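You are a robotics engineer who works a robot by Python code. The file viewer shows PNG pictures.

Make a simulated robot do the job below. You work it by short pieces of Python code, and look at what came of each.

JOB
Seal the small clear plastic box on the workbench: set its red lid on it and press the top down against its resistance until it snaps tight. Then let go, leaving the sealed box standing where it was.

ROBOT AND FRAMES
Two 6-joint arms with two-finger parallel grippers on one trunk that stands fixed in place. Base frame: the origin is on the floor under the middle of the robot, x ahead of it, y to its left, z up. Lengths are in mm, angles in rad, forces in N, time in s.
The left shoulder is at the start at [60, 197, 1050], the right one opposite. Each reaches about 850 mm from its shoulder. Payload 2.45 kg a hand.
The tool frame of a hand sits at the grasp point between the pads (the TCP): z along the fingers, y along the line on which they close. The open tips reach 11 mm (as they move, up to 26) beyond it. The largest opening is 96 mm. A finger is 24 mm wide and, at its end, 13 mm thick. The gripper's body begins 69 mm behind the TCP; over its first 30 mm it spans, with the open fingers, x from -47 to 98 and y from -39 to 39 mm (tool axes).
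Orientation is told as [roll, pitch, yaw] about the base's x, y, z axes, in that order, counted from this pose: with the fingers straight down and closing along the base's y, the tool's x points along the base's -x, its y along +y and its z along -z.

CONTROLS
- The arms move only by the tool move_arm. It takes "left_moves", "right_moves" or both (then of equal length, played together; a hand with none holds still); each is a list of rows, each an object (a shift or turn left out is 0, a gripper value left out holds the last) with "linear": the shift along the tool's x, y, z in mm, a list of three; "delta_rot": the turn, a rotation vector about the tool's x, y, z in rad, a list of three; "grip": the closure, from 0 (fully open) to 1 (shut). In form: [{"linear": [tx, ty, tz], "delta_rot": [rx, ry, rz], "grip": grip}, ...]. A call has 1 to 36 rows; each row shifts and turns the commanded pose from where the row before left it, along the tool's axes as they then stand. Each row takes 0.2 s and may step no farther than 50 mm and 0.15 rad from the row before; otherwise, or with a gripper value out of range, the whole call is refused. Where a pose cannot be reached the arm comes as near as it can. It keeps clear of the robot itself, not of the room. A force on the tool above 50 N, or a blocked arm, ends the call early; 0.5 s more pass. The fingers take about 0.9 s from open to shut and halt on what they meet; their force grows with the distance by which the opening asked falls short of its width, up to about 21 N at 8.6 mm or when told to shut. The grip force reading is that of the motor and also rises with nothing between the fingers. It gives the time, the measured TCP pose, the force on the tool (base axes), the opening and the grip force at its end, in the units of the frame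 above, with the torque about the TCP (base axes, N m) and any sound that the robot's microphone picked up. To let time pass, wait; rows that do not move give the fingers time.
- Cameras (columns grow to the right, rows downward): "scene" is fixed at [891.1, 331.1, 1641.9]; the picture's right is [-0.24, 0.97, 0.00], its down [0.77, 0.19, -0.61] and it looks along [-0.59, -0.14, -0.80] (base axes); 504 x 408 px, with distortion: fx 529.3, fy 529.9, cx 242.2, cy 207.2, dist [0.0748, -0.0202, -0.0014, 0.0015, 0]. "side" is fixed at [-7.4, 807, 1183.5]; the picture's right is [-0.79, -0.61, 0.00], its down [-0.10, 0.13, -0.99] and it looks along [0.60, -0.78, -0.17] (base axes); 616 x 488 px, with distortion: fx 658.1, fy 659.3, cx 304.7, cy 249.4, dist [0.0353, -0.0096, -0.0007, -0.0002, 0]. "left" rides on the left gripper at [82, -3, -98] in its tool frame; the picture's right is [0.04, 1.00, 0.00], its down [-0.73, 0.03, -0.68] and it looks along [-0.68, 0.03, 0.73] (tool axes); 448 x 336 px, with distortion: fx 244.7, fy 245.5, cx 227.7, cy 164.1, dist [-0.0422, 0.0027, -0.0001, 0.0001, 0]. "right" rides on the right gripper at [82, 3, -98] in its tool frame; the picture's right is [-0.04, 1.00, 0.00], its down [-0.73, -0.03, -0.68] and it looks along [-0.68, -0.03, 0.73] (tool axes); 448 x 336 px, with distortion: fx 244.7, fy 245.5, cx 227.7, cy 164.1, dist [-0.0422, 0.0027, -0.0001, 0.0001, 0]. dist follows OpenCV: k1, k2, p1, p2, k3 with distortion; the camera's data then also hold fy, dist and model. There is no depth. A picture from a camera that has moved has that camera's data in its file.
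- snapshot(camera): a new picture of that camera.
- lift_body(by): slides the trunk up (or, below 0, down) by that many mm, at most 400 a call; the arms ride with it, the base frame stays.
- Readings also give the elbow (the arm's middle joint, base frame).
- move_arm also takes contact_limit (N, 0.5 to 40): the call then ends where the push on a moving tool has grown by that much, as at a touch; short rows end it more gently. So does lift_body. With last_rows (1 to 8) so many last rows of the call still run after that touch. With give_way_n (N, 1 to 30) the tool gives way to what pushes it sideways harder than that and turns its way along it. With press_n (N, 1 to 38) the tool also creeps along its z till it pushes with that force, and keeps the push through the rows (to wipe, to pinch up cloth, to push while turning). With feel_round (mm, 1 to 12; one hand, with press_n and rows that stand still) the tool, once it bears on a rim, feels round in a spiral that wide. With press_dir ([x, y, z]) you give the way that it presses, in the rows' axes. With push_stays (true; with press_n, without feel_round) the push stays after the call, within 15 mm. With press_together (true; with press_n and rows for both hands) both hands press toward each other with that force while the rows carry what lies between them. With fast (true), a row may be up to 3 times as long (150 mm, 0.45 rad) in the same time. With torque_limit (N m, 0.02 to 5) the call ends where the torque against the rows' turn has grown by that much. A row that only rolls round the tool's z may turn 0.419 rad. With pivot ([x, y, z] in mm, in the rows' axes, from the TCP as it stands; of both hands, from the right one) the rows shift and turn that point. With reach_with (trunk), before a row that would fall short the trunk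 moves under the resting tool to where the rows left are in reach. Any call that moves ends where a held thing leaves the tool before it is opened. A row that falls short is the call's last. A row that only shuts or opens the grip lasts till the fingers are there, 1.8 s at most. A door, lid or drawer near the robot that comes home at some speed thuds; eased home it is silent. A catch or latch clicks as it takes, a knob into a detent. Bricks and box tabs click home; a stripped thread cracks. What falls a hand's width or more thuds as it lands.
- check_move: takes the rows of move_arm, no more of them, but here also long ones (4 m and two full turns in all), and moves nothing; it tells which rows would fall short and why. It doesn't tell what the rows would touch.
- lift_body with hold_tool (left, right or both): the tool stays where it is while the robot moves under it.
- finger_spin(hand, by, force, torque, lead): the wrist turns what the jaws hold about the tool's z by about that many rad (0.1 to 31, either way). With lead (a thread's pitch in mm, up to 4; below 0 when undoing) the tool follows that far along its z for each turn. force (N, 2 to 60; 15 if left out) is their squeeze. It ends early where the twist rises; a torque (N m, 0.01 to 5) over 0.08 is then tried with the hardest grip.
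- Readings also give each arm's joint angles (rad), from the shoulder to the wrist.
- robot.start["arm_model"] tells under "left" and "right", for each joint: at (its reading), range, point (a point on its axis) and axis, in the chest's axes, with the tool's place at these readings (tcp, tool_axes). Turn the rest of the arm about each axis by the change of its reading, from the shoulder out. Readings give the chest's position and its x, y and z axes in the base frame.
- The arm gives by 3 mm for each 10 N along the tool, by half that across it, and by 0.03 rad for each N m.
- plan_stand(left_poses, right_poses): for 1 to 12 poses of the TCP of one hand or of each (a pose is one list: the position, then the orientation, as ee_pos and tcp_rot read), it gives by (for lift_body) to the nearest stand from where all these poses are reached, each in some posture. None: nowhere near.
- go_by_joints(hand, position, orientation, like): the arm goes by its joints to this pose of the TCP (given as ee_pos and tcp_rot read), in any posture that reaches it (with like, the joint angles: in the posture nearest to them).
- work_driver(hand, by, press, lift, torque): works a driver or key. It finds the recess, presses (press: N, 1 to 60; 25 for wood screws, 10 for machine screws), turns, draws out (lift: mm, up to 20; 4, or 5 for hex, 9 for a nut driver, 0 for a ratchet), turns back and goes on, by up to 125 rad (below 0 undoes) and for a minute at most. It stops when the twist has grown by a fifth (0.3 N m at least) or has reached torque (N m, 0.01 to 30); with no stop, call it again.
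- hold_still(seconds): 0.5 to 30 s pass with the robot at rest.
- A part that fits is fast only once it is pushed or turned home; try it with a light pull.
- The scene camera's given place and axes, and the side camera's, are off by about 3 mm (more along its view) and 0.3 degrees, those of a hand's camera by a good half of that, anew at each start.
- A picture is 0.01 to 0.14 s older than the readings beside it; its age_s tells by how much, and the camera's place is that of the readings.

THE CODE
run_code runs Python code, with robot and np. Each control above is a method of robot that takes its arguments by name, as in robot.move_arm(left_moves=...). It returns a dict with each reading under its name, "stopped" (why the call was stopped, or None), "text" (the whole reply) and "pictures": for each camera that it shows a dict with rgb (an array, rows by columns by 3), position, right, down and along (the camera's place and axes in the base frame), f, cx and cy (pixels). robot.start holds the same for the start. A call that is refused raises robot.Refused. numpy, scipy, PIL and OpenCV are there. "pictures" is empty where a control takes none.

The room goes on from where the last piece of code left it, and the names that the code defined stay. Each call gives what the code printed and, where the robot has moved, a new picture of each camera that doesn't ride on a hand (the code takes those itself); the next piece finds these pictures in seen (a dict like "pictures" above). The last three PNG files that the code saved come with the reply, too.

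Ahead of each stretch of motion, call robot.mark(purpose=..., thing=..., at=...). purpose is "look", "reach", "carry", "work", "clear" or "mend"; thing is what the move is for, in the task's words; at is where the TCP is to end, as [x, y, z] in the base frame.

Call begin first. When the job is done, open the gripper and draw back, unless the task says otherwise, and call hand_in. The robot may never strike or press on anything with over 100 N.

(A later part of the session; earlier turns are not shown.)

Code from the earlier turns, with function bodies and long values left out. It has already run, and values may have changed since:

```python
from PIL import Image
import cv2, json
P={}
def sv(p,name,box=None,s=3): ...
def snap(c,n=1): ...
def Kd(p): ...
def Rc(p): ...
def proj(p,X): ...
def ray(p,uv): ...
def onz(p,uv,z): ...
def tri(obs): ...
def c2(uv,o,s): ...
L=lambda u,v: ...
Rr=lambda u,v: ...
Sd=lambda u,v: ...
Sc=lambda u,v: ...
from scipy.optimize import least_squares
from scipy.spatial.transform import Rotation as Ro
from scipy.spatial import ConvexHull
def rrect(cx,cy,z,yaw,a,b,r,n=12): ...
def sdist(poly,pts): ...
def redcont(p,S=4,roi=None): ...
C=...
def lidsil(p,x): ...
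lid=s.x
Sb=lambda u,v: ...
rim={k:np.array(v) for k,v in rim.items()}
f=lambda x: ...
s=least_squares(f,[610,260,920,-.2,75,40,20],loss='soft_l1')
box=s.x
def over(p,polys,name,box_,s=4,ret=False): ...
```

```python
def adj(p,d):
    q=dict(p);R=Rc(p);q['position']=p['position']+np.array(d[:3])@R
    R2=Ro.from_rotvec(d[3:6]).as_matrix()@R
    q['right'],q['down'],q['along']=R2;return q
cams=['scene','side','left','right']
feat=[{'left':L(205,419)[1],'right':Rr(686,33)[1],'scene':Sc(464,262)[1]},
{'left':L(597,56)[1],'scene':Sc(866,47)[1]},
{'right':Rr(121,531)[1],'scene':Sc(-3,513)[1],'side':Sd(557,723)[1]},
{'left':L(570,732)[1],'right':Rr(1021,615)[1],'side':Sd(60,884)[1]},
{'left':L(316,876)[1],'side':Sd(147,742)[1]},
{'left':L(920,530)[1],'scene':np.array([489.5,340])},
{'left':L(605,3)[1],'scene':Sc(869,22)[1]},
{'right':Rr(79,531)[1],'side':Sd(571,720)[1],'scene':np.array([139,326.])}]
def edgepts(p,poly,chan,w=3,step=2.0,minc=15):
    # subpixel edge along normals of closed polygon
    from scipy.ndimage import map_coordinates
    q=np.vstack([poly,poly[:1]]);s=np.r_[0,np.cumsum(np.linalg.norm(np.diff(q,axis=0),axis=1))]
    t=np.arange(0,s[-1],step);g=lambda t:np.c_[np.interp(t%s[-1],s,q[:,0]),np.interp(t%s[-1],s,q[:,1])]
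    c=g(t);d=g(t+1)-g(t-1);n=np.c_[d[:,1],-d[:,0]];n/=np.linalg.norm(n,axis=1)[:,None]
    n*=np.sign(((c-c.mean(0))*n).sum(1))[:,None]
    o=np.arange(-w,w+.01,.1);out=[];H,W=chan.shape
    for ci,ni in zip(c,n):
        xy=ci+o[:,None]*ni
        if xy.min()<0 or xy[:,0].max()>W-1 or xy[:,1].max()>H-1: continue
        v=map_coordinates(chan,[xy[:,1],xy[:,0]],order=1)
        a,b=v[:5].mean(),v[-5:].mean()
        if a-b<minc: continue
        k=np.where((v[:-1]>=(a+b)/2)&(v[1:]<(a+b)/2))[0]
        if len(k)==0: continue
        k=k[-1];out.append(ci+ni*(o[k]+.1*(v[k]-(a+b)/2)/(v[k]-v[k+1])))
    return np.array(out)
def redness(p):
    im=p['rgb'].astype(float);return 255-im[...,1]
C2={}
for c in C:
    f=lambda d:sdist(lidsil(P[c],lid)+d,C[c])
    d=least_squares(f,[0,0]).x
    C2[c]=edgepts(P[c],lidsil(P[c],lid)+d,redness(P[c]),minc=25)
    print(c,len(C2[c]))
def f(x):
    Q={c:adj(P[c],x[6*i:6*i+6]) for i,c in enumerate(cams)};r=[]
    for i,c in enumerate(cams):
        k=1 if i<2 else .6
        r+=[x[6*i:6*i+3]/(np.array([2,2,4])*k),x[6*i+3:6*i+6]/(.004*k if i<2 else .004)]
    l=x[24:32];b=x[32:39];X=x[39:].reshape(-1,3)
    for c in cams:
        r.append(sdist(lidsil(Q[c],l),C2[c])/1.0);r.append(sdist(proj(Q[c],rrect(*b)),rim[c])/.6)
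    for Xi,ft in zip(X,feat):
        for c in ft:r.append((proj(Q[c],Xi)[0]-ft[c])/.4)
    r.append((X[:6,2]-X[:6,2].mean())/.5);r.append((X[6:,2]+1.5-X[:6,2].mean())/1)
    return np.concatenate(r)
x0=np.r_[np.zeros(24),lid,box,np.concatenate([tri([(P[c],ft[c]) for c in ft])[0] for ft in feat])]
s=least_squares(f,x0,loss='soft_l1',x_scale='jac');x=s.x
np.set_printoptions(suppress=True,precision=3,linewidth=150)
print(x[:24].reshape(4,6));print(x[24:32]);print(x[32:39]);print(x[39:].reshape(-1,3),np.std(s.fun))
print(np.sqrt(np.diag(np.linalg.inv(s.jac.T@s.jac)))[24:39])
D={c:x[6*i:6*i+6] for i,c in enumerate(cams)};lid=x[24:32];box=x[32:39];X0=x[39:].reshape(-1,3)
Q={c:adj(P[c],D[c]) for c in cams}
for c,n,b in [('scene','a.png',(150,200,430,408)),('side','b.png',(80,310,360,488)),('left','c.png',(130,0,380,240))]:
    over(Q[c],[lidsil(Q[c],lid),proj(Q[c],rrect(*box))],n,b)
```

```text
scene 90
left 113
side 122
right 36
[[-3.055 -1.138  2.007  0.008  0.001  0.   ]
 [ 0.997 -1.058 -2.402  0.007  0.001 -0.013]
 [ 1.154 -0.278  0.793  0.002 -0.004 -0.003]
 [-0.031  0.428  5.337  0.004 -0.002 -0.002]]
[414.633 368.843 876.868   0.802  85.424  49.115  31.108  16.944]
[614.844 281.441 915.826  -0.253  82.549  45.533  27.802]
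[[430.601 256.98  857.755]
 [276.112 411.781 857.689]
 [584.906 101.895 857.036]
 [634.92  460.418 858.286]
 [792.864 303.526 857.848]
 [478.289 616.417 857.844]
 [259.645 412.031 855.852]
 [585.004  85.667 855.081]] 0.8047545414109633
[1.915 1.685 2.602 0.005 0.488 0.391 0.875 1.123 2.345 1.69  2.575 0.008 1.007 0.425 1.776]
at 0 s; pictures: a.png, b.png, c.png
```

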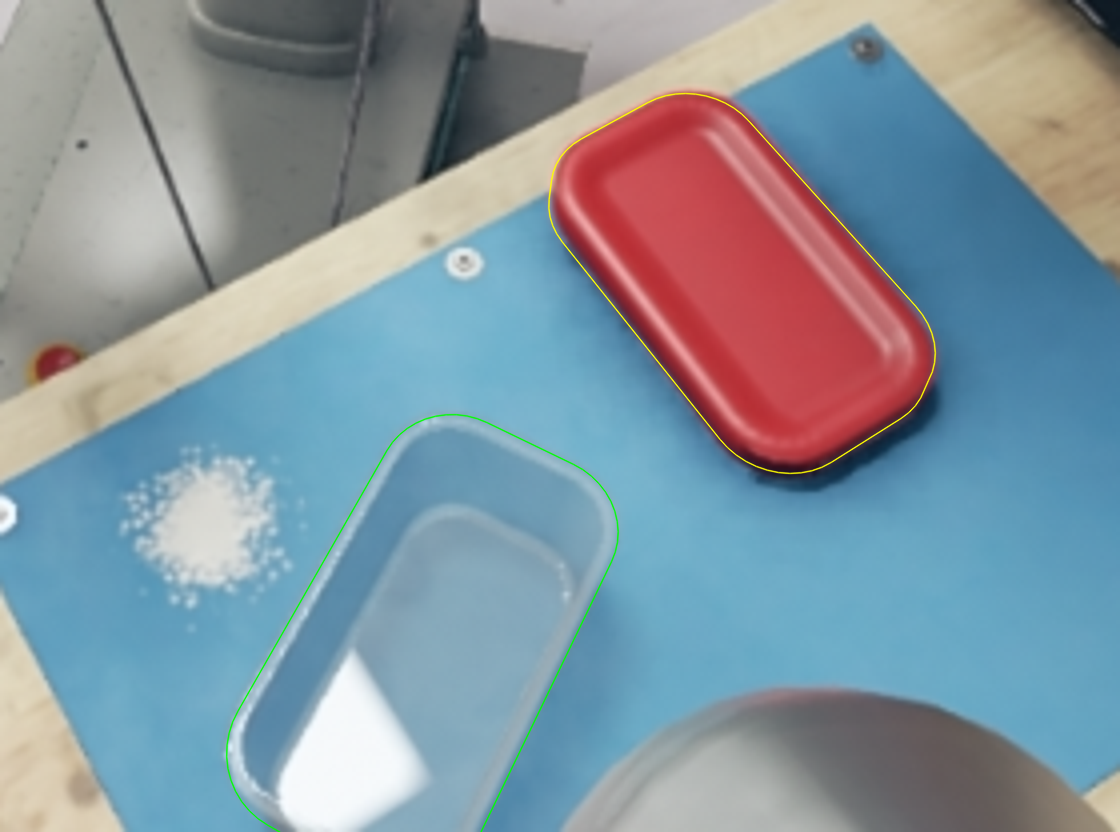

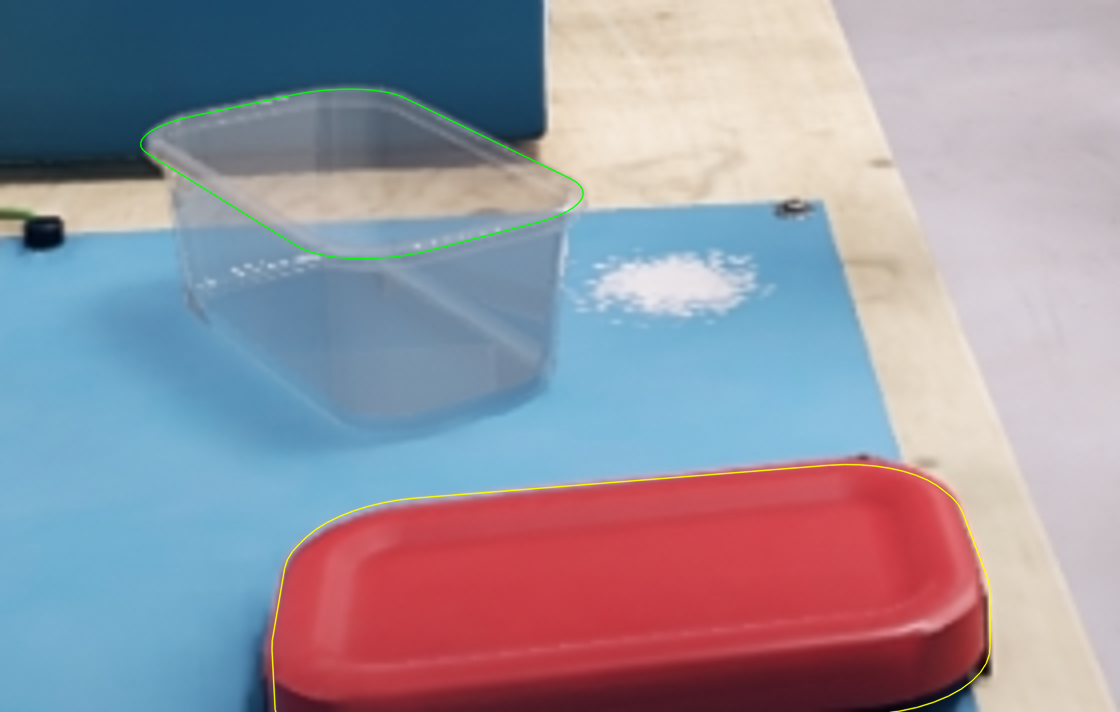

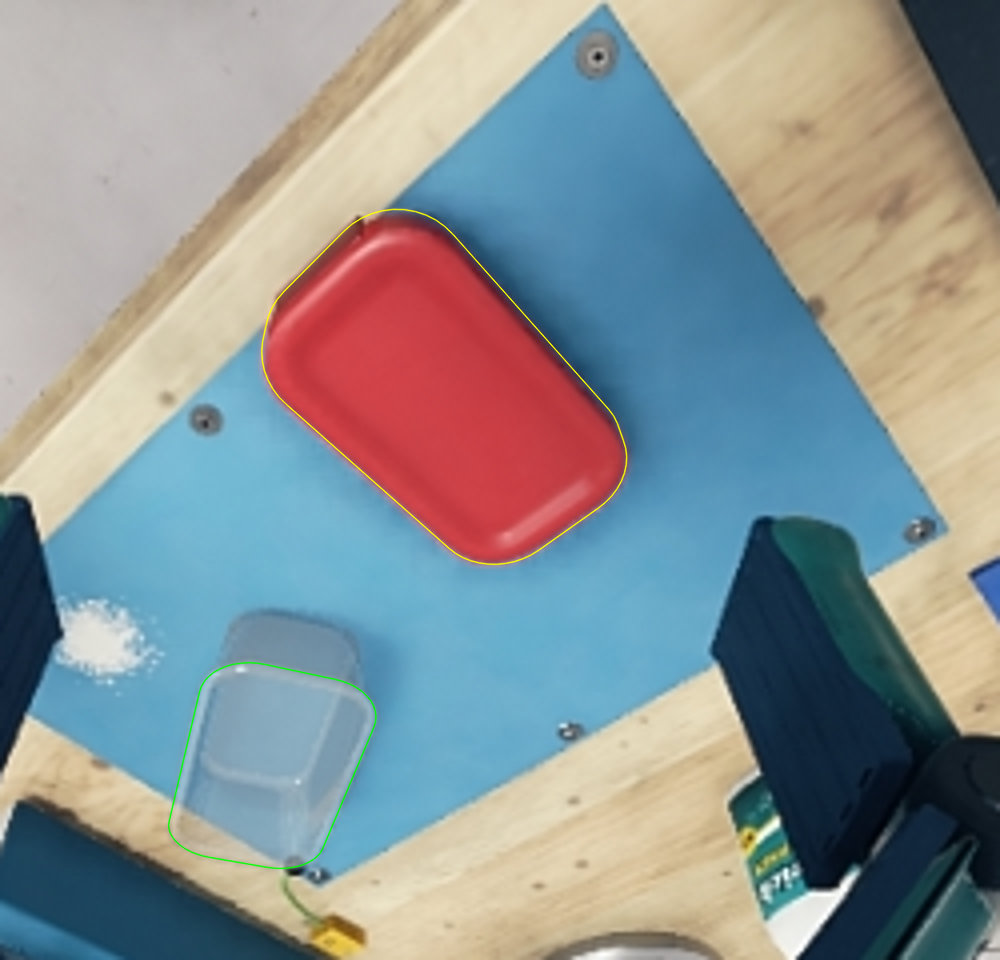

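```python
def lidpts(x,n=12):
    cx,cy,z,yaw,a,b,r,h,e=x[:9]
    lv=[(e*(1-np.cos(t)),e*(1-np.sin(t))) for t in np.linspace(0,np.pi/2,5)]+[(h,0)]
    X=np.vstack([rrect(0,0,-dz,0,a-d,b-d,r-d,n) for dz,d in lv])
    tl=x[9:11] if len(x)>9 else (0,0)
    return Ro.from_euler('xyz',[tl[0],tl[1],yaw]).apply(X)+[cx,cy,z]
def lidsil(p,x):
    uv=proj(p,lidpts(x));return uv[ConvexHull(uv).vertices]
def rg(p):
    im=p['rgb'].astype(float);return im[...,0]-im[...,1]
lid=np.r_[lid[:8],4,0,0]
for c in C:
    C2[c]=edgepts(P[c],lidsil(Q[c],lid),rg(P[c]),w=3.5,minc=40)
def f(x):
    Q={c:adj(P[c],x[6*i:6*i+6]) for i,c in enumerate(cams)};r=[]
    for i,c in enumerate(cams):
        k=1 if i<2 else .6
        r+=[x[6*i:6*i+3]/(np.array([2,2,4])*k),x[6*i+3:6*i+6]/(.004*k if i<2 else .004)]
    l=x[24:35];b=x[35:42];X=x[42:].reshape(-1,3)
    rb=lambda v:np.sign(v)*np.sqrt(2*(np.sqrt(1+v*v)-1))
    r+=[[(l[8]-4)/2],l[9:11]/.02]
    for c in cams:
        r.append(rb(sdist(lidsil(Q[c],l),C2[c])/.5)*.5);r.append(rb(sdist(proj(Q[c],rrect(*b)),rim[c])/.7))
    for Xi,ft in zip(X,feat):
        for c in ft:r.append((proj(Q[c],Xi)[0]-ft[c])/.4)
    r.append((X[:6,2]-X[:6,2].mean())/.5);r.append((X[6:,2]+1.5-X[:6,2].mean())/1)
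    return np.concatenate(r)
s=least_squares(f,np.r_[np.zeros(24),lid,box,X0.ravel()],x_scale='jac');x=s.x
print(x[:24].reshape(4,6));print(x[24:35]);print(x[35:42]);print(x[42:].reshape(-1,3),np.std(s.fun))
print(np.sqrt(np.diag(np.linalg.inv(s.jac.T@s.jac)))[24:42])
D={c:x[6*i:6*i+6] for i,c in enumerate(cams)};lid=x[24:35];box=x[35:42];X0=x[42:].reshape(-1,3)
Q={c:adj(P[c],D[c]) for c in cams}
for c,n,b in [('scene','a.png',(150,200,430,408)),('side','b.png',(80,310,360,488)),('left','c.png',(130,0,380,240))]:
    over(Q[c],[lidsil(Q[c],lid),proj(Q[c],rrect(*box))],n,b)
print(robot.plan_stand(left_poses=[[412,368,980,0,0,.81],[412,368,875,0,0,.81],[612,281,960,0,0,-.25],[612,281,920,0,0,-.25],[680,265,930,0,0,-.25]]))
```

```text
[[-1.29  -0.298  1.83   0.002  0.003 -0.002]
 [ 0.141 -0.5    0.746  0.004 -0.     0.004]
 [ 0.848 -0.293 -1.216 -0.003 -0.003 -0.001]
 [-0.207  0.295  1.77   0.002  0.     0.   ]]
[411.674 368.151 879.984   0.793  84.552  48.739  30.46   16.625   2.926   0.002   0.041]
[611.394 280.581 916.978  -0.251  82.139  45.543  26.731]
[[426.928 255.895 859.196]
 [272.457 410.631 859.209]
 [581.523 100.519 859.198]
 [629.052 458.212 859.343]
 [784.215 303.763 858.934]
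 [474.783 615.007 858.934]
 [256.021 410.837 857.587]
 [581.543  84.484 857.515]] 0.3762052360594954
[1.391 1.232 2.062 0.004 0.394 0.317 0.711 1.06  1.286 0.009 0.003 1.785 1.239 1.868 0.007 0.791 0.382 1.658]
{'stopped': None, 'text': 'by: None', 'by': None, 'pictures': {}}
at 0 s; pictures: scene, side, a.png, b.png, c.png
```

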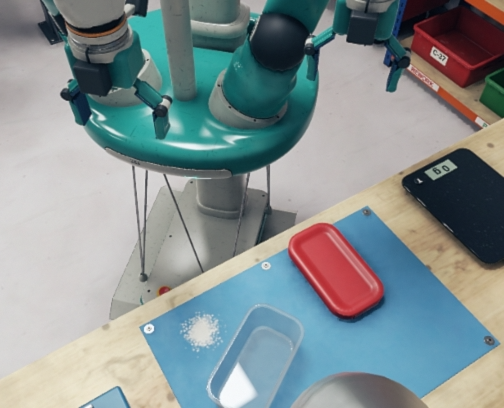

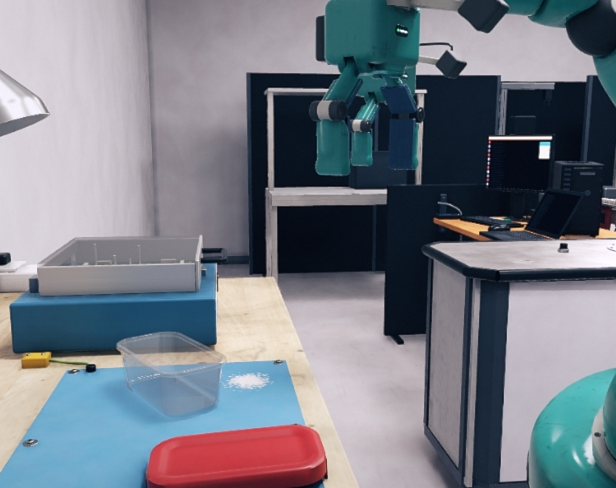

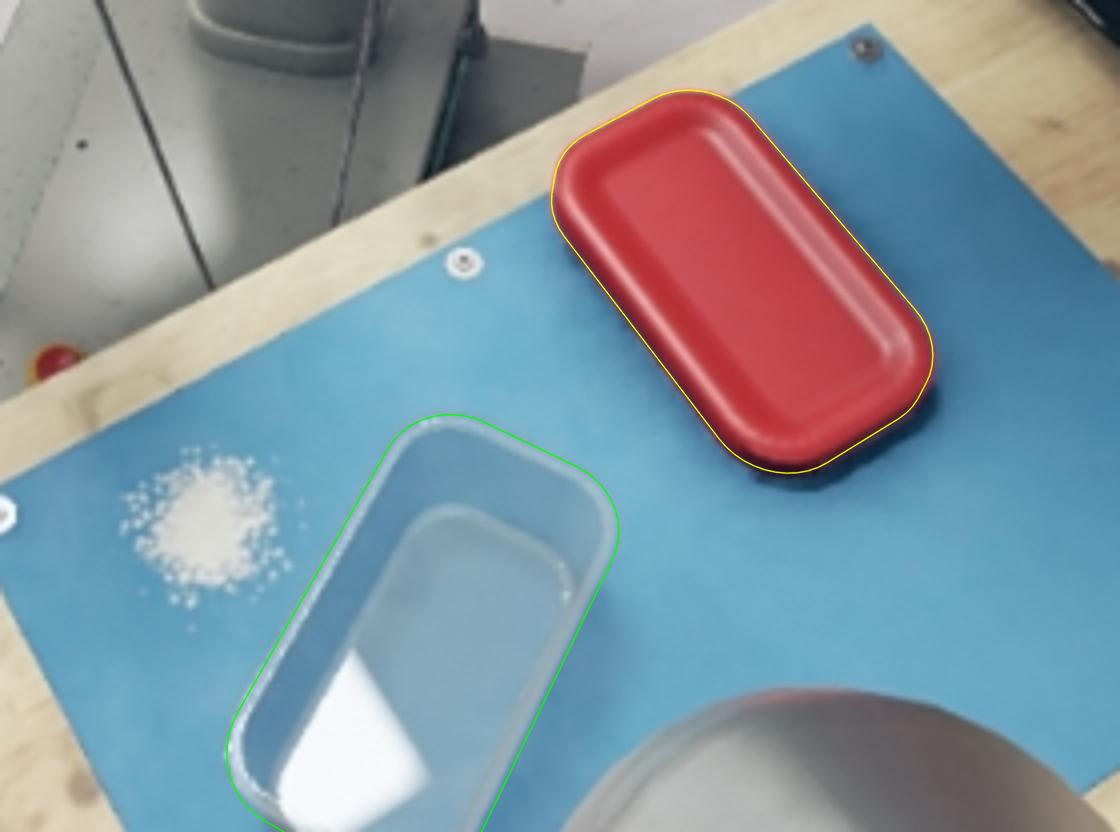

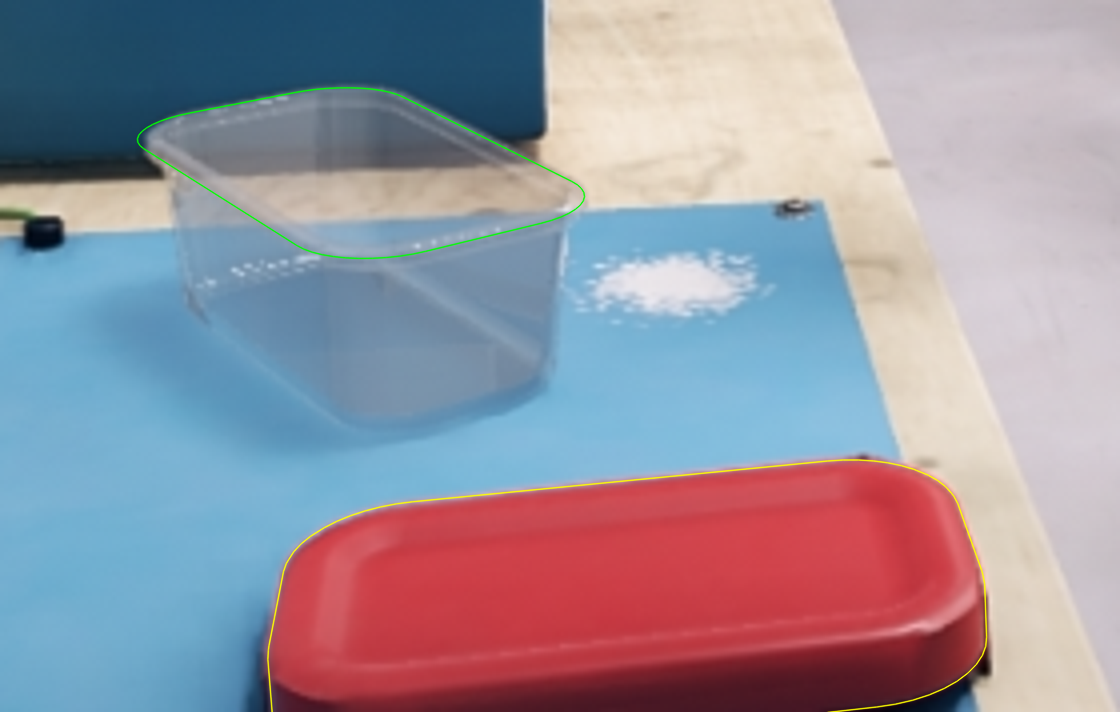

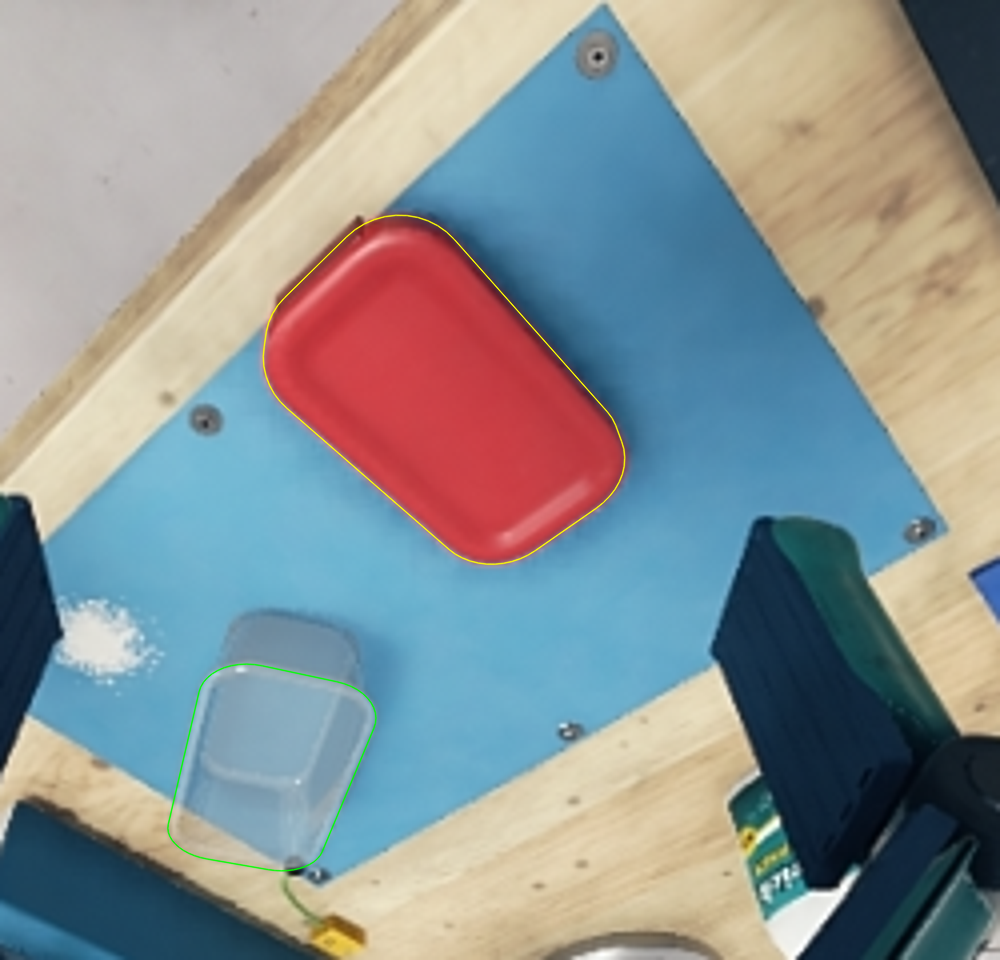

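```python
R0=np.diag([-1.,1,-1])
def Rt(rpy): return Ro.from_euler('xyz',rpy).as_matrix()@R0
def rpy(R): return Ro.from_matrix(R@R0.T).as_euler('xyz')
AM=robot.start['arm_model']
def fk(h,q,cz=1048.5,allp=False):
    m=AM[h];T=np.eye(4);pts=[]
    for i in range(7):
        p=np.array(m['point'][i]);pts.append(T[:3,:3]@p+T[:3,3])
        if i==2: continue
        R=Ro.from_rotvec(np.array(m['axis'][i])*(q[i]-m['at'][i])).as_matrix()
        Ti=np.eye(4);Ti[:3,:3]=R;Ti[:3,3]=p-R@p;T=T@Ti
    o=np.array([0.1,0.3,cz-2])
    pos=T[:3,:3]@np.array(m['tcp'])+T[:3,3]+o;R=T[:3,:3]@np.array(m['tool_axes']).T
    return (pos,R,np.array(pts)+o) if allp else (pos,R)
def ik(h,pos,R,cz=1048.5,q0=None):
    m=AM[h];rg_=np.array(m['range']);rg_[2]=[-1e-6,1e-6]
    def f(q):
        p,Rr_=fk(h,q,cz);return np.r_[p-pos,200*Ro.from_matrix(Rr_@R.T).as_rotvec()]
    s=least_squares(f,q0 if q0 is not None else m['at'],bounds=(rg_[:,0],rg_[:,1]));return s.x,np.linalg.norm(s.fun)
for ps in [[412,368,980,0,0,.8],[412,368,875,0,0,.8],[612,281,960,0,0,-.25],[612,281,920,0,0,-.25],[680,265,930,0,0,-.25]]:
    print(ps,robot.plan_stand(left_poses=[ps])['by'],robot.plan_stand(right_poses=[ps])['by'])
    for h in ['left','right']:
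        q,e=ik(h,np.array(ps[:3]),Rt(ps[3:]));print('  ',h,q,round(e,1))
```

```text
[412, 368, 980, 0, 0, 0.8] 0.0 None
   left [ 0.296  0.214  0.     1.9   -0.411  0.963  0.73 ] 0.0
   right [-1.029  1.529  0.     0.233 -0.182  1.534  0.236] 39.9
[412, 368, 875, 0, 0, 0.8] 0.0 None
   left [ 0.387  0.405  0.     2.011 -0.542  0.663  0.834] 0.0
   right [-0.999  1.688 -0.     0.229 -0.189  1.415  0.237] 29.1
[612, 281, 960, 0, 0, -0.25] 0.0 None
   left [ 0.059  0.824  0.     1.036 -0.365  1.279 -0.203] 0.0
   right [-0.731  1.513  0.     0.232 -0.268  1.339  0.997] 79.5
[612, 281, 920, 0, 0, -0.25] 0.0 None
   left [ 0.084  0.86   0.     1.1   -0.379  1.178 -0.188] 0.0
   right [-0.716  1.568  0.     0.233 -0.271  1.298  0.997] 75.3
[680, 265, 930, 0, 0, -0.25] None None
   left [ 0.045  1.175  0.     0.442 -0.353  1.482 -0.276] 8.0
   right [-0.646  1.55   0.     0.232 -0.291  1.192  0.927] 105.1
at 0 s; pictures: scene, side
```

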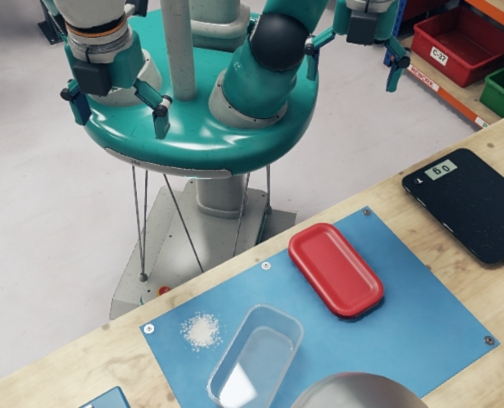

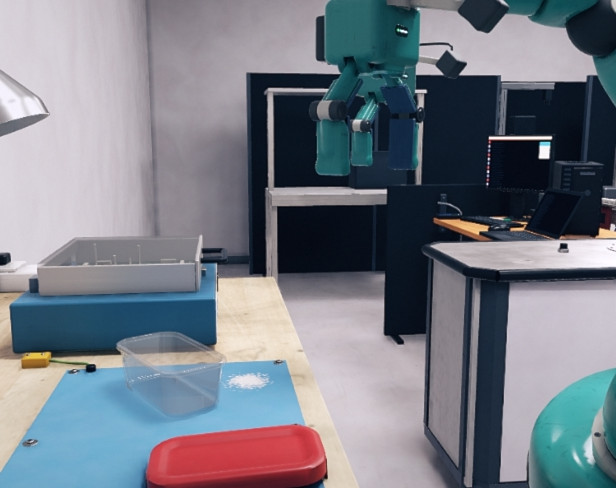

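```python
st=dict(robot.start)
def cur(): return np.array(st['left_ee_pos'],float),Rt(st['left_tcp_rot'])
def rows_for(poses,grips=None,start=None):
    p,R=start or cur();rows=[]
    for i,(p2,R2) in enumerate(poses):
        r={'linear':(R.T@(p2-p)).tolist(),'delta_rot':Ro.from_matrix(R.T@R2).as_rotvec().tolist()}
        if grips is not None and grips[i] is not None:r['grip']=float(grips[i])
        rows.append(r);p,R=p2,R2
    return rows
def path(p2,R2,n,ctrl=(),ease=True,rot=(0,1)):
    p,R=cur();cp=[p]+[np.array(c,float) for c in ctrl]+[np.array(p2,float)];rv=Ro.from_matrix(R.T@R2).as_rotvec();out=[]
    for t in np.linspace(0,1,n+1)[1:]:
        u=.6*(3*t*t-2*t**3)+.4*t if ease else t
        q=list(cp)
        while len(q)>1:q=[a*(1-u)+b*u for a,b in zip(q,q[1:])]
        w=np.clip((u-rot[0])/(rot[1]-rot[0]),0,1)
        out.append((q[0],R@Ro.from_rotvec(rv*w).as_matrix()))
    return out
def show(r):
    global st
    st.update({k:v for k,v in r.items() if k!='pictures'})
    print('\n'.join(l for l in r['text'].split('\n') if not l.startswith(('right','trunk','chest axes'))));print('stopped:',r['stopped'])
def mv(rows,**k):
    r=robot.move_arm(left_moves=rows,**k);show(r);return r
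tg=[376,333,985]
rows=rows_for(path(tg,Rt([0,0,.795]),9))
print(robot.check_move(left_moves=rows)['text'])
robot.mark(purpose='reach',thing='red lid',at=[411,368,878])
mv(rows)
V=[];V.append((P['left'],np.array(robot.start['left_ee_pos']),Rt(robot.start['left_tcp_rot'])))
p=snap('left',6);V.append((p,*cur()));sv(p,'a.png',None,3)
```

```text
every row is in reach
time: 2.8
left_ee_pos: [376.0, 333.9, 986.6]
left_tcp_rot: [-0.002, 0.001, 0.797]
left_contact_force: [0.6, -0.8, -0.8]
left_torque: [-0.01, 0.02, 0.02]
left_gripper_width: 95.8
left_grasp_force: 0.0
left_joint angles: [0.229, 0.101, 0.0, 2.073, -0.428, 0.929, 0.819]
left_elbow: [126.3, 323.9, 1354.4]
left joints allow a turn about the tool's z of: [3.84, -2.094]
chest position: [0.5, 2.0, 1048.5]
stopped: None
at 3 s; pictures: scene, side, a.png
```

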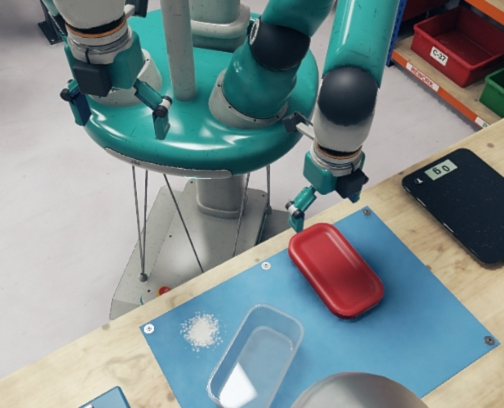

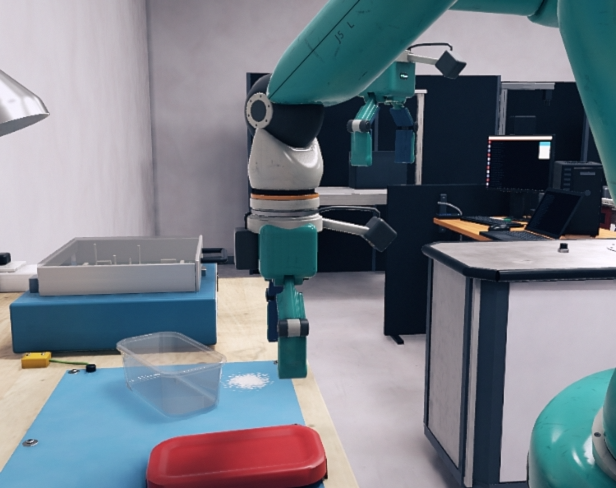

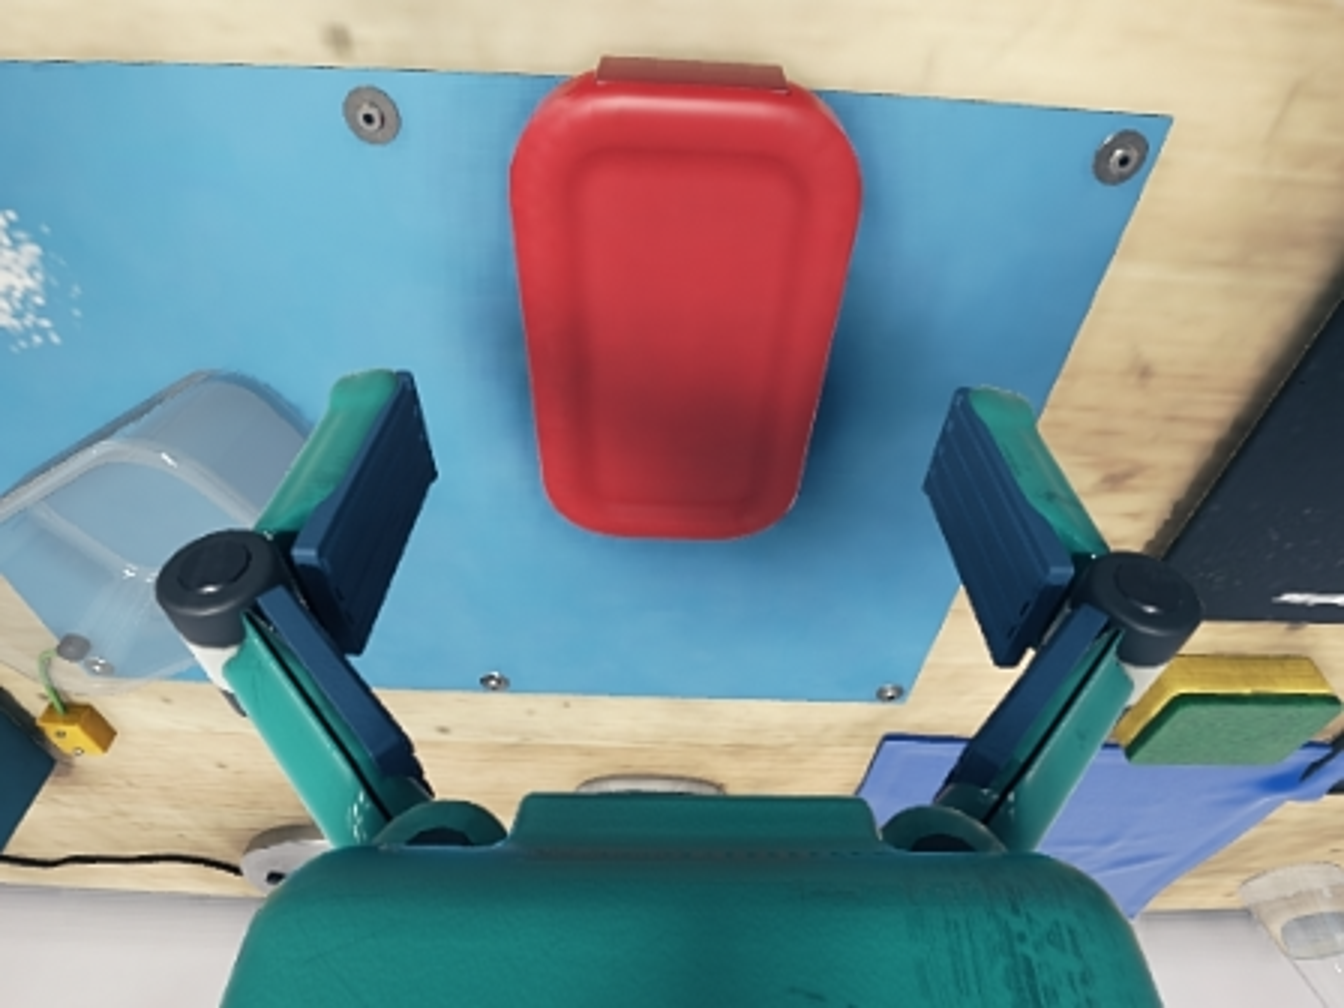

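```python
p1=V[1][0]
H=lambda u,v:c2((u,v),(0,0),3)
print(p1['rgb'][90,168:178].T);print(p1['rgb'][90,277:287].T)
sv(p1,'a.png',(160,10,300,190),6)
sv(np.hstack([p1['rgb'][110:230,85:160],p1['rgb'][110:230,295:370]]),'b.png',None,8)
def blob(p,uv,r=4):
    return uv
views={'scene':(P['scene'],'scene'),'side':(P['side'],'side'),'left':(P['left'],'left'),'right':(P['right'],'right'),'l1':(p1,'left')}
for i,uv in [(0,(369,117.5)),(1,(1123,160)),(3,(494,681)),(4,(98,665)),(5,(889,692)),(6,(1173,116))]: feat[i]['l1']=H(*uv)
q1=adj(p1,D['left'])
for i in [0,1,3,4,5,6]: print(i,proj(q1,X0[i])[0]-feat[i]['l1'],proj(p1,X0[i])[0]-feat[i]['l1'])
pos,R=cur()
for t,uv in [((12,-48,11),(410,372)),((-12,-48,11),(437,475)),((12,48,11),(958,388)),((-12,48,11),(923,487))]:
    print(t,proj(q1,pos+R@np.array(t))[0]-H(*uv),proj(p1,pos+R@np.array(t))[0]-H(*uv))
over(q1,[lidsil(q1,lid),proj(q1,rrect(*box))],'c.png',(0,0,448,336),3)
```

```text
[[ 80  85  91 114 150 174 196 203 204 205]
 [140 145 143 132 105  69  60  61  61  62]
 [175 180 178 163 128  84  70  68  67  69]]
[[191 191 191 184 159 123  84  62  61  62]
 [ 59  59  60  61  66  84  99 107 114 117]
 [ 65  65  66  69  78 105 127 139 147 151]]
0 [-1.229 -2.094] [ 0.072 -3.968]
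1 [-5.171 -1.599] [-2.185 -3.298]
3 [-1.38 -0.98] [-0.28  -1.798]
4 [-1.084 -1.079] [ 0.057 -2.138]
5 [-1.113 -0.461] [ 0.286 -1.01 ]
6 [-4.487  0.067] [-1.269 -1.765]
(12, -48, 11) [-1.719 -3.851] [-0.095 -5.598]
(-12, -48, 11) [-2.073 -3.375] [-0.487 -4.722]
(12, 48, 11) [-3.891 -3.19 ] [-0.55  -4.697]
(-12, 48, 11) [-3.348 -2.668] [-0.449 -3.771]
at 3 s; pictures: a.png, b.png, c.png
```

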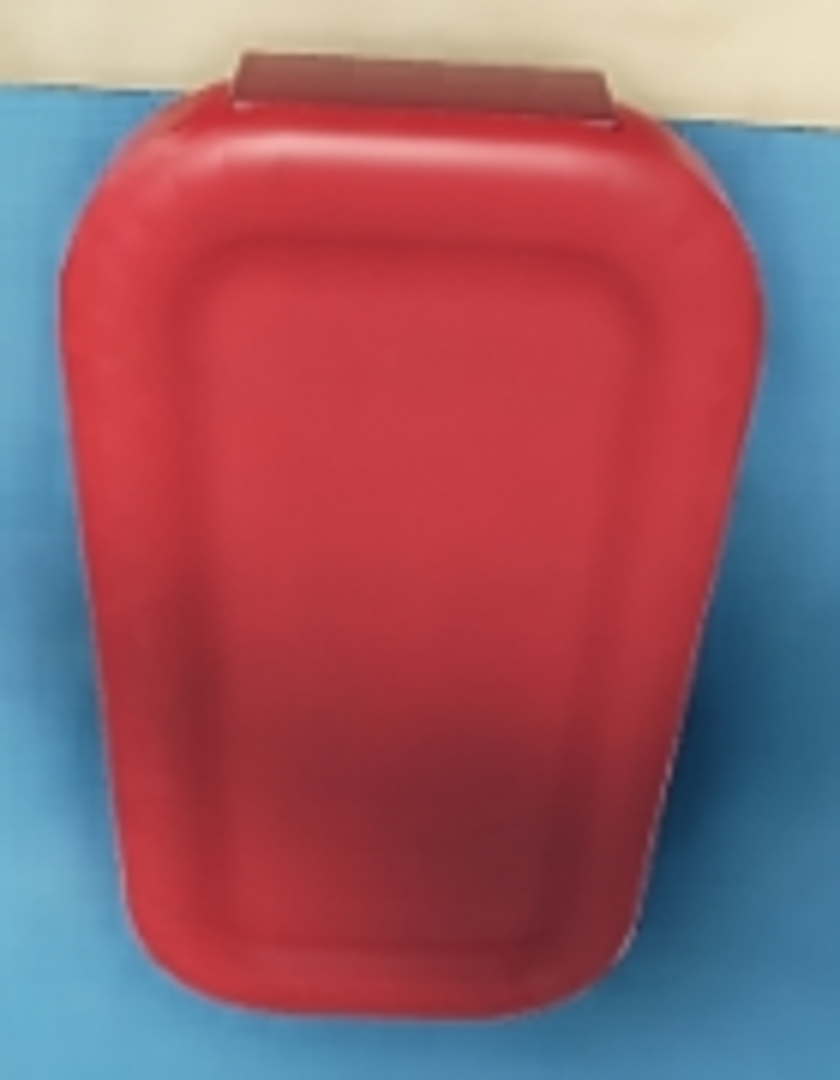

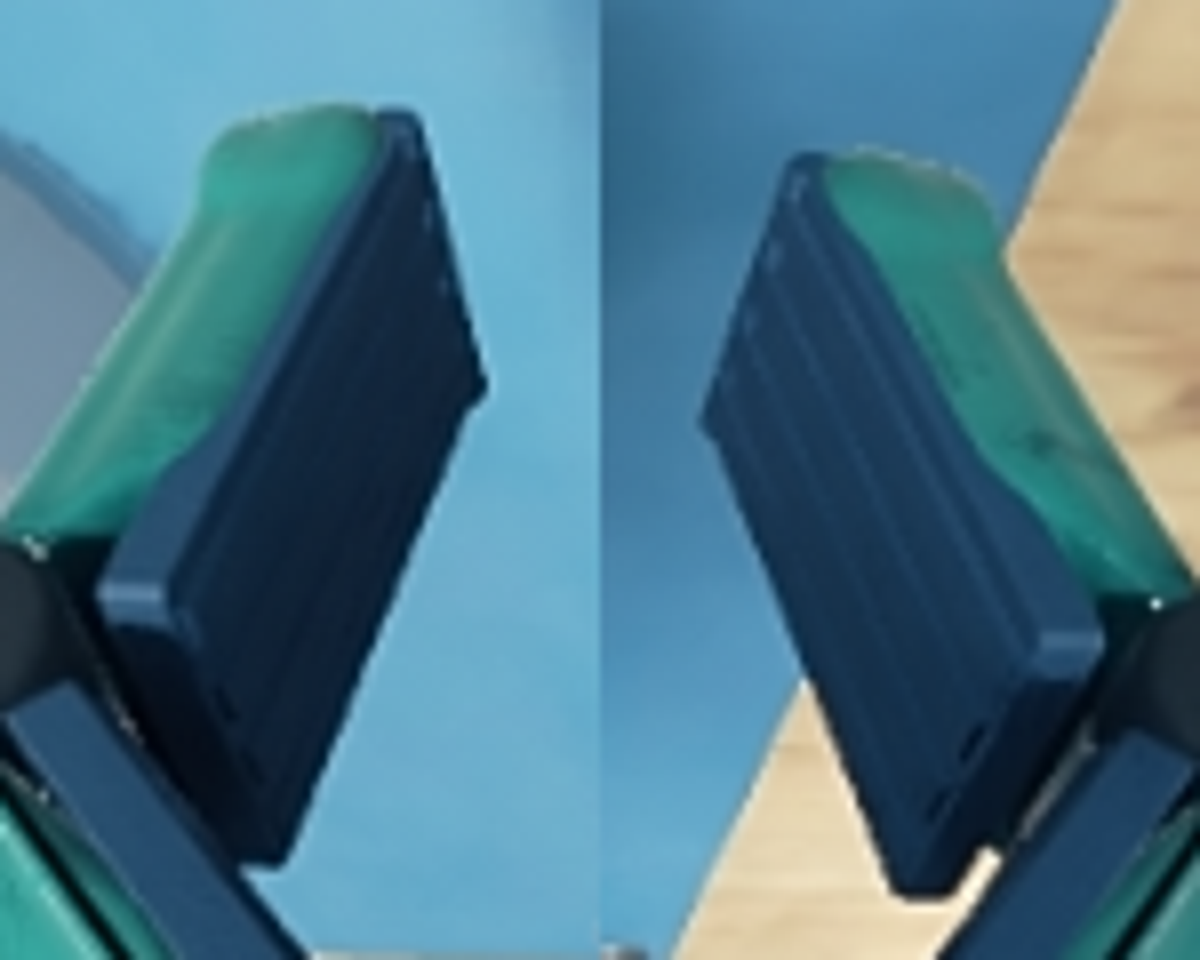

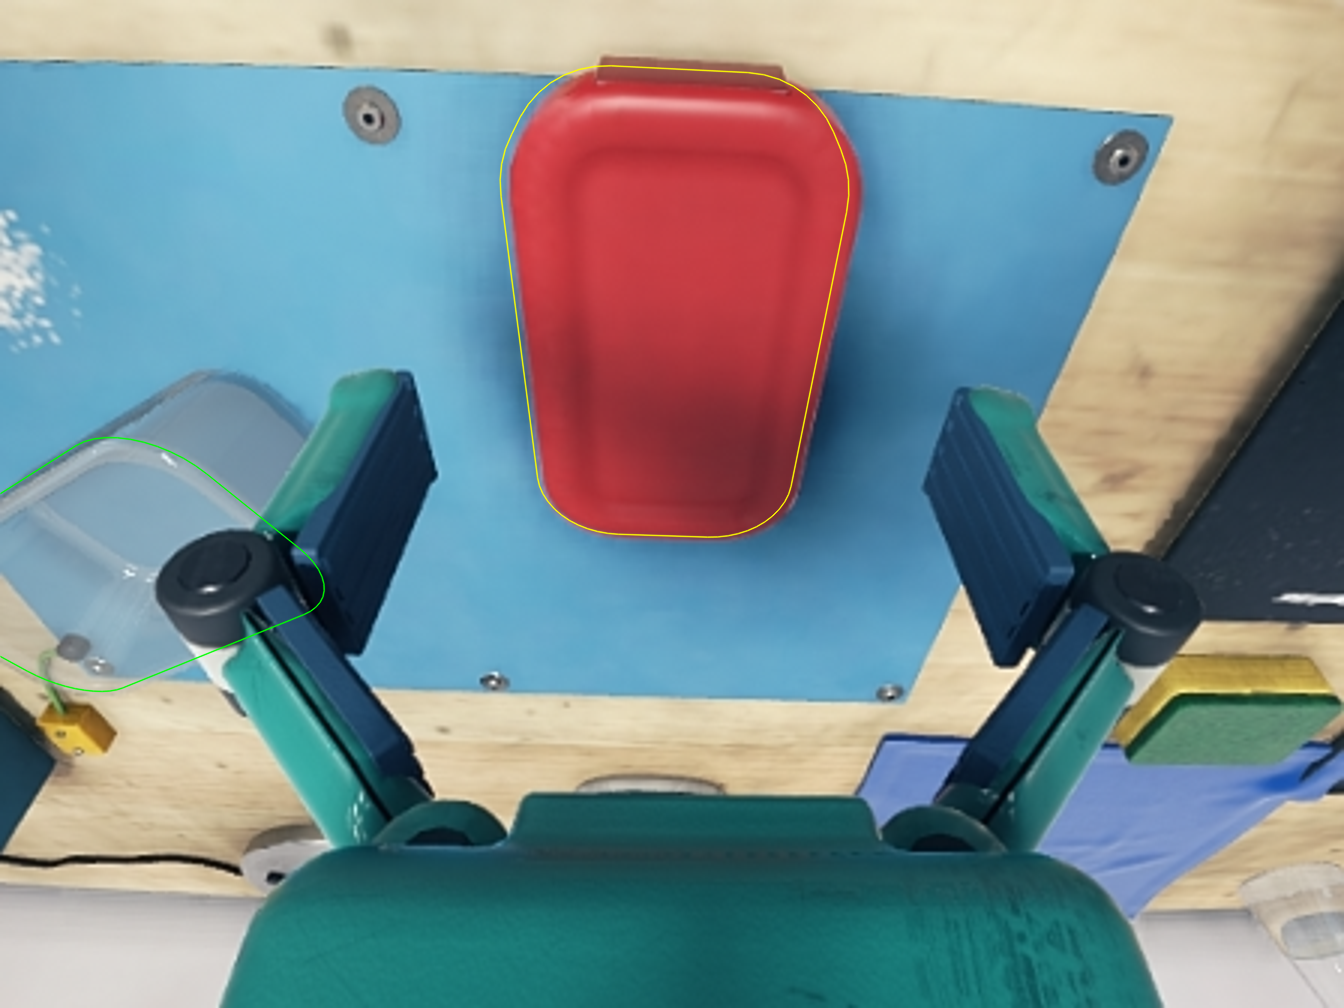

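```python
def lin(p):
    im=(p['rgb']/255.)**2.2*255;return im[...,0]-im[...,1]
d=least_squares(lambda d:sdist(lidsil(q1,lid)+d,redcont(p1)),[0,0],loss='soft_l1').x
e=edgepts(p1,lidsil(q1,lid)+d,rg(p1),w=4,minc=40,step=3)
C2['l1']=e[~((e[:,1]<33)&(e[:,0]>196)&(e[:,0]<266))]
# drop the tab from the first left view
e=C2['left'];C2['left']=e[~((e[:,0]<223)&(e[:,1]<84))]
fing=[((1,-1),c2((419,112),(85,110),8)),((-1,-1),c2((489,385),(85,110),8)),((1,1),c2((789-600,155),(295,110),8)),((-1,1),c2((697-600,420),(295,110),8))]
ptool=dict(p1);pos1,R1=V[1][1:];ptool['position']=R1.T@(p1['position']-pos1)
for k in ['right','down','along']:ptool[k]=R1.T@p1[k]
print(ptool['position'],Rc(ptool))
rim['l1']=np.array([H(*q) for q in [(10,500),(60,468),(110,444),(150,445),(200,475),(250,515)]])
rb=lambda v:np.sign(v)*np.sqrt(2*(np.sqrt(1+v*v)-1))
def BA():
    global D,E,lid,box,X0,Q,fg
    hv=[v for v in views if views[v][1]=='left']
    def un(x):
        D={c:x[6*i:6*i+6] for i,c in enumerate(cams)};o=42+X0.size
        E={v:x[o+3+6*i:o+9+6*i] for i,v in enumerate(hv)}
        Q={v:adj(p,D[c]+E.get(v,0)) for v,(p,c) in views.items()}
        return D,E,Q,x[24:35],x[35:42],x[42:o].reshape(-1,3),x[o:o+3]
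    def f(x):
        D,E,Q,l,b,X,g=un(x);r=[]
        for i,c in enumerate(cams):
            k=1 if i<2 else .65
            r+=[D[c][:3]/(np.array([2,2,4])*k),D[c][3:]/(.004*k if i<3 else .004)]
        for v in E:r+=[E[v][:3]/.6,E[v][3:]/.0015]
        r+=[[(l[8]-4)/2],l[9:11]/[.005,.05],(g-[11.5,48,11])/[1,.4,1]]
        for c in C2:r.append(rb(sdist(lidsil(Q[c],l),C2[c])/.5)*.4)
        for c in rim:r.append(rb(sdist(proj(Q[c],rrect(*b)),rim[c])/.8))
        for Xi,ft in zip(X,feat):
            for c in ft:r.append((proj(Q[c],Xi)[0]-ft[c])/.4)
        qt=adj(ptool,D['left'])
        for (sx,sy),uv in fing:r.append((proj(qt,[sx*g[0],sy*g[1],g[2]])[0]-uv)/.4)
        r.append((X[:6,2]-X[:6,2].mean())/.3);r.append((X[6:,2]+2-X[:6,2].mean())/1)
        return np.concatenate(r)
    s=least_squares(f,np.r_[np.concatenate([D[c] for c in cams]),lid,box,X0.ravel(),11.5,48,11,np.zeros(6*len(hv))],x_scale='jac')
    D,E,Q,lid,box,X0,fg=un(s.x)
    print(D,E,lid,box,X0,fg,np.std(s.fun),sep='\n');print(np.sqrt(np.diag(np.linalg.inv(s.jac.T@s.jac)))[24:42])
BA()
q1=Q['l1'];over(q1,[lidsil(q1,lid)],'a.png',(160,10,300,190),6)
over(Q['side'],[lidsil(Q['side'],lid),proj(Q['side'],rrect(*box))],'b.png',(80,310,360,488),4)
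```

```text
[ 82.373  -2.99  -98.112] [[ 0.04   0.999  0.001]
 [-0.733  0.03  -0.68 ]
 [-0.679  0.026  0.733]]
{'scene': array([-0.992, -0.493,  4.606, -0.001,  0.003, -0.002]), 'side': array([ 0.672, -0.775,  2.912,  0.002, -0.001,  0.003]), 'left': array([-0.491, -2.235, -1.773,  0.002, -0.002, -0.003]), 'right': array([ 0.246,  0.458,  0.992,  0.001, -0.001, -0.001])}
{'left': array([ 0.549,  0.108, -0.407, -0.   , -0.001, -0.   ]), 'l1': array([-0.392, -0.39 ,  0.189,  0.001,  0.   ,  0.   ])}
[410.389 367.754 882.484   0.787  84.052  48.736  30.014  15.931   2.936  -0.      0.043]
[609.217 280.463 919.752  -0.251  81.18   44.987  24.319]
[[425.971 255.889 862.447]
 [271.503 410.276 862.505]
 [579.315 101.273 862.386]
 [626.998 457.017 862.421]
 [781.24  303.114 862.279]
 [473.767 612.696 862.181]
 [255.08  409.736 860.19 ]
 [579.333  85.3   860.592]]
[11.986 48.158 10.381]
0.3502406177538724
[0.767 0.674 1.419 0.003 0.361 0.255 0.728 0.83  1.237 0.004 0.004 1.274 0.771 1.271 0.008 0.782 0.358 1.611]
at 3 s; pictures: a.png, b.png
```

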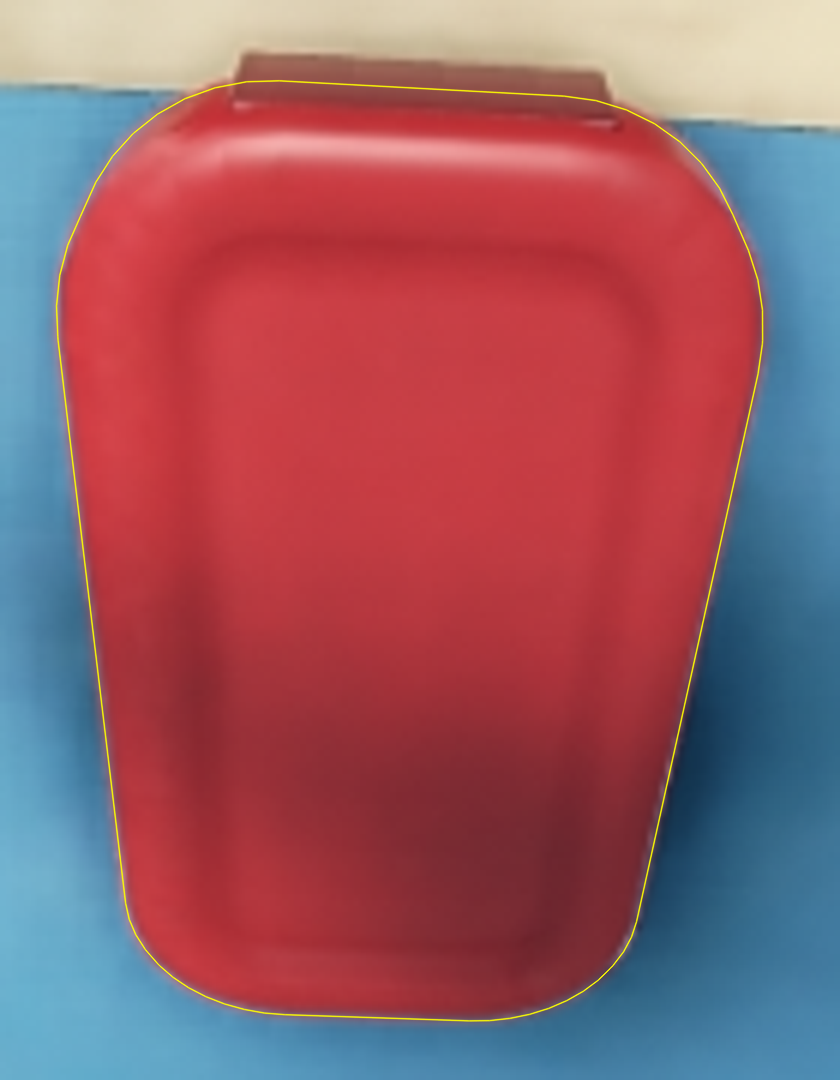

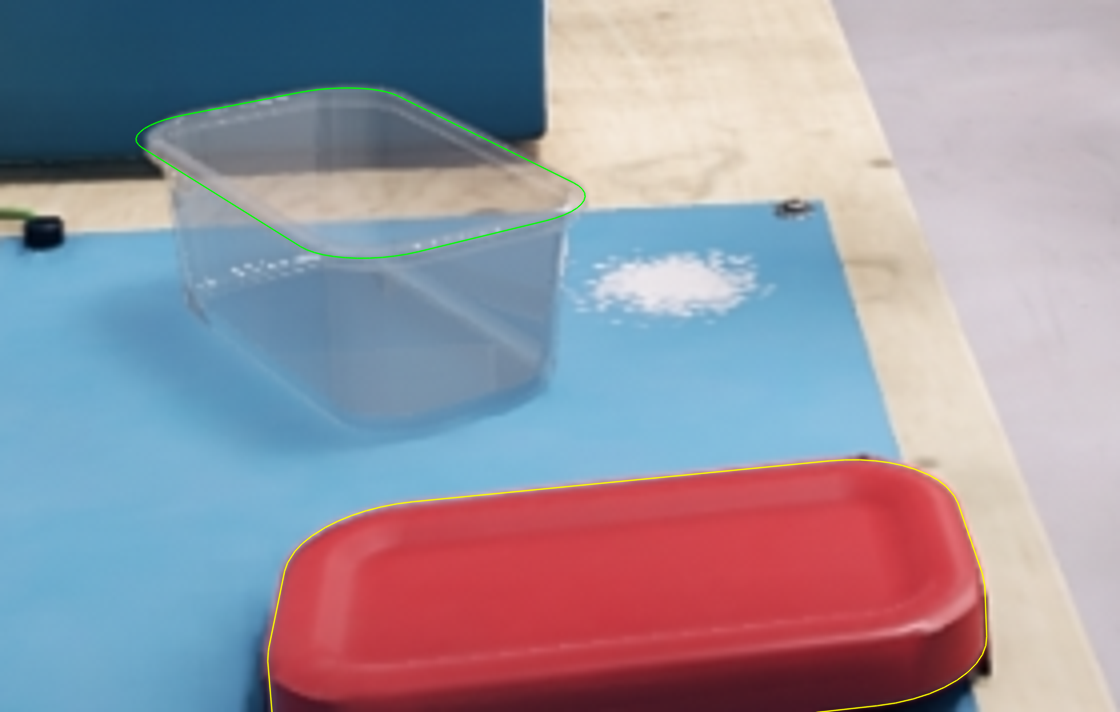

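```python
Rl=Rt([0,.043,lid[3]]);cl=lid[:3].copy()
tg=cl-Rl[:,2]*22
robot.mark(purpose='reach',thing='red lid',at=[410,368,880])
mv(rows_for(path(tg,Rl,6,ctrl=[tg+[-5,-5,45]])))
p2=snap('left',6);V.append((p2,*cur()));q2=adj(p2,D['left'])
over(q2,[lidsil(q2,lid)],'a.png',(0,0,448,336),3)
s2=snap('side',4);sv(s2,'b.png',(130,340,350,488),6)
c2_=snap('scene',4);sv(c2_,'c.png',(265,190,410,335),7)
```

```text
time: 4.5
left_ee_pos: [411.7, 368.4, 903.8]
left_tcp_rot: [0.0, 0.046, 0.79]
left_contact_force: [-0.5, -0.3, 1.4]
left_torque: [0.01, -0.01, 0.0]
left_gripper_width: 95.8
left_grasp_force: 0.1
left_joint angles: [0.375, 0.358, 0.0, 1.958, -0.442, 0.785, 0.73]
left_elbow: [200.1, 352.4, 1312.4]
left joints allow a turn about the tool's z of: [3.665, -2.269]
chest position: [0.5, 2.1, 1048.5]
stopped: None
at 4 s; pictures: scene, side, a.png, b.png, c.png
```

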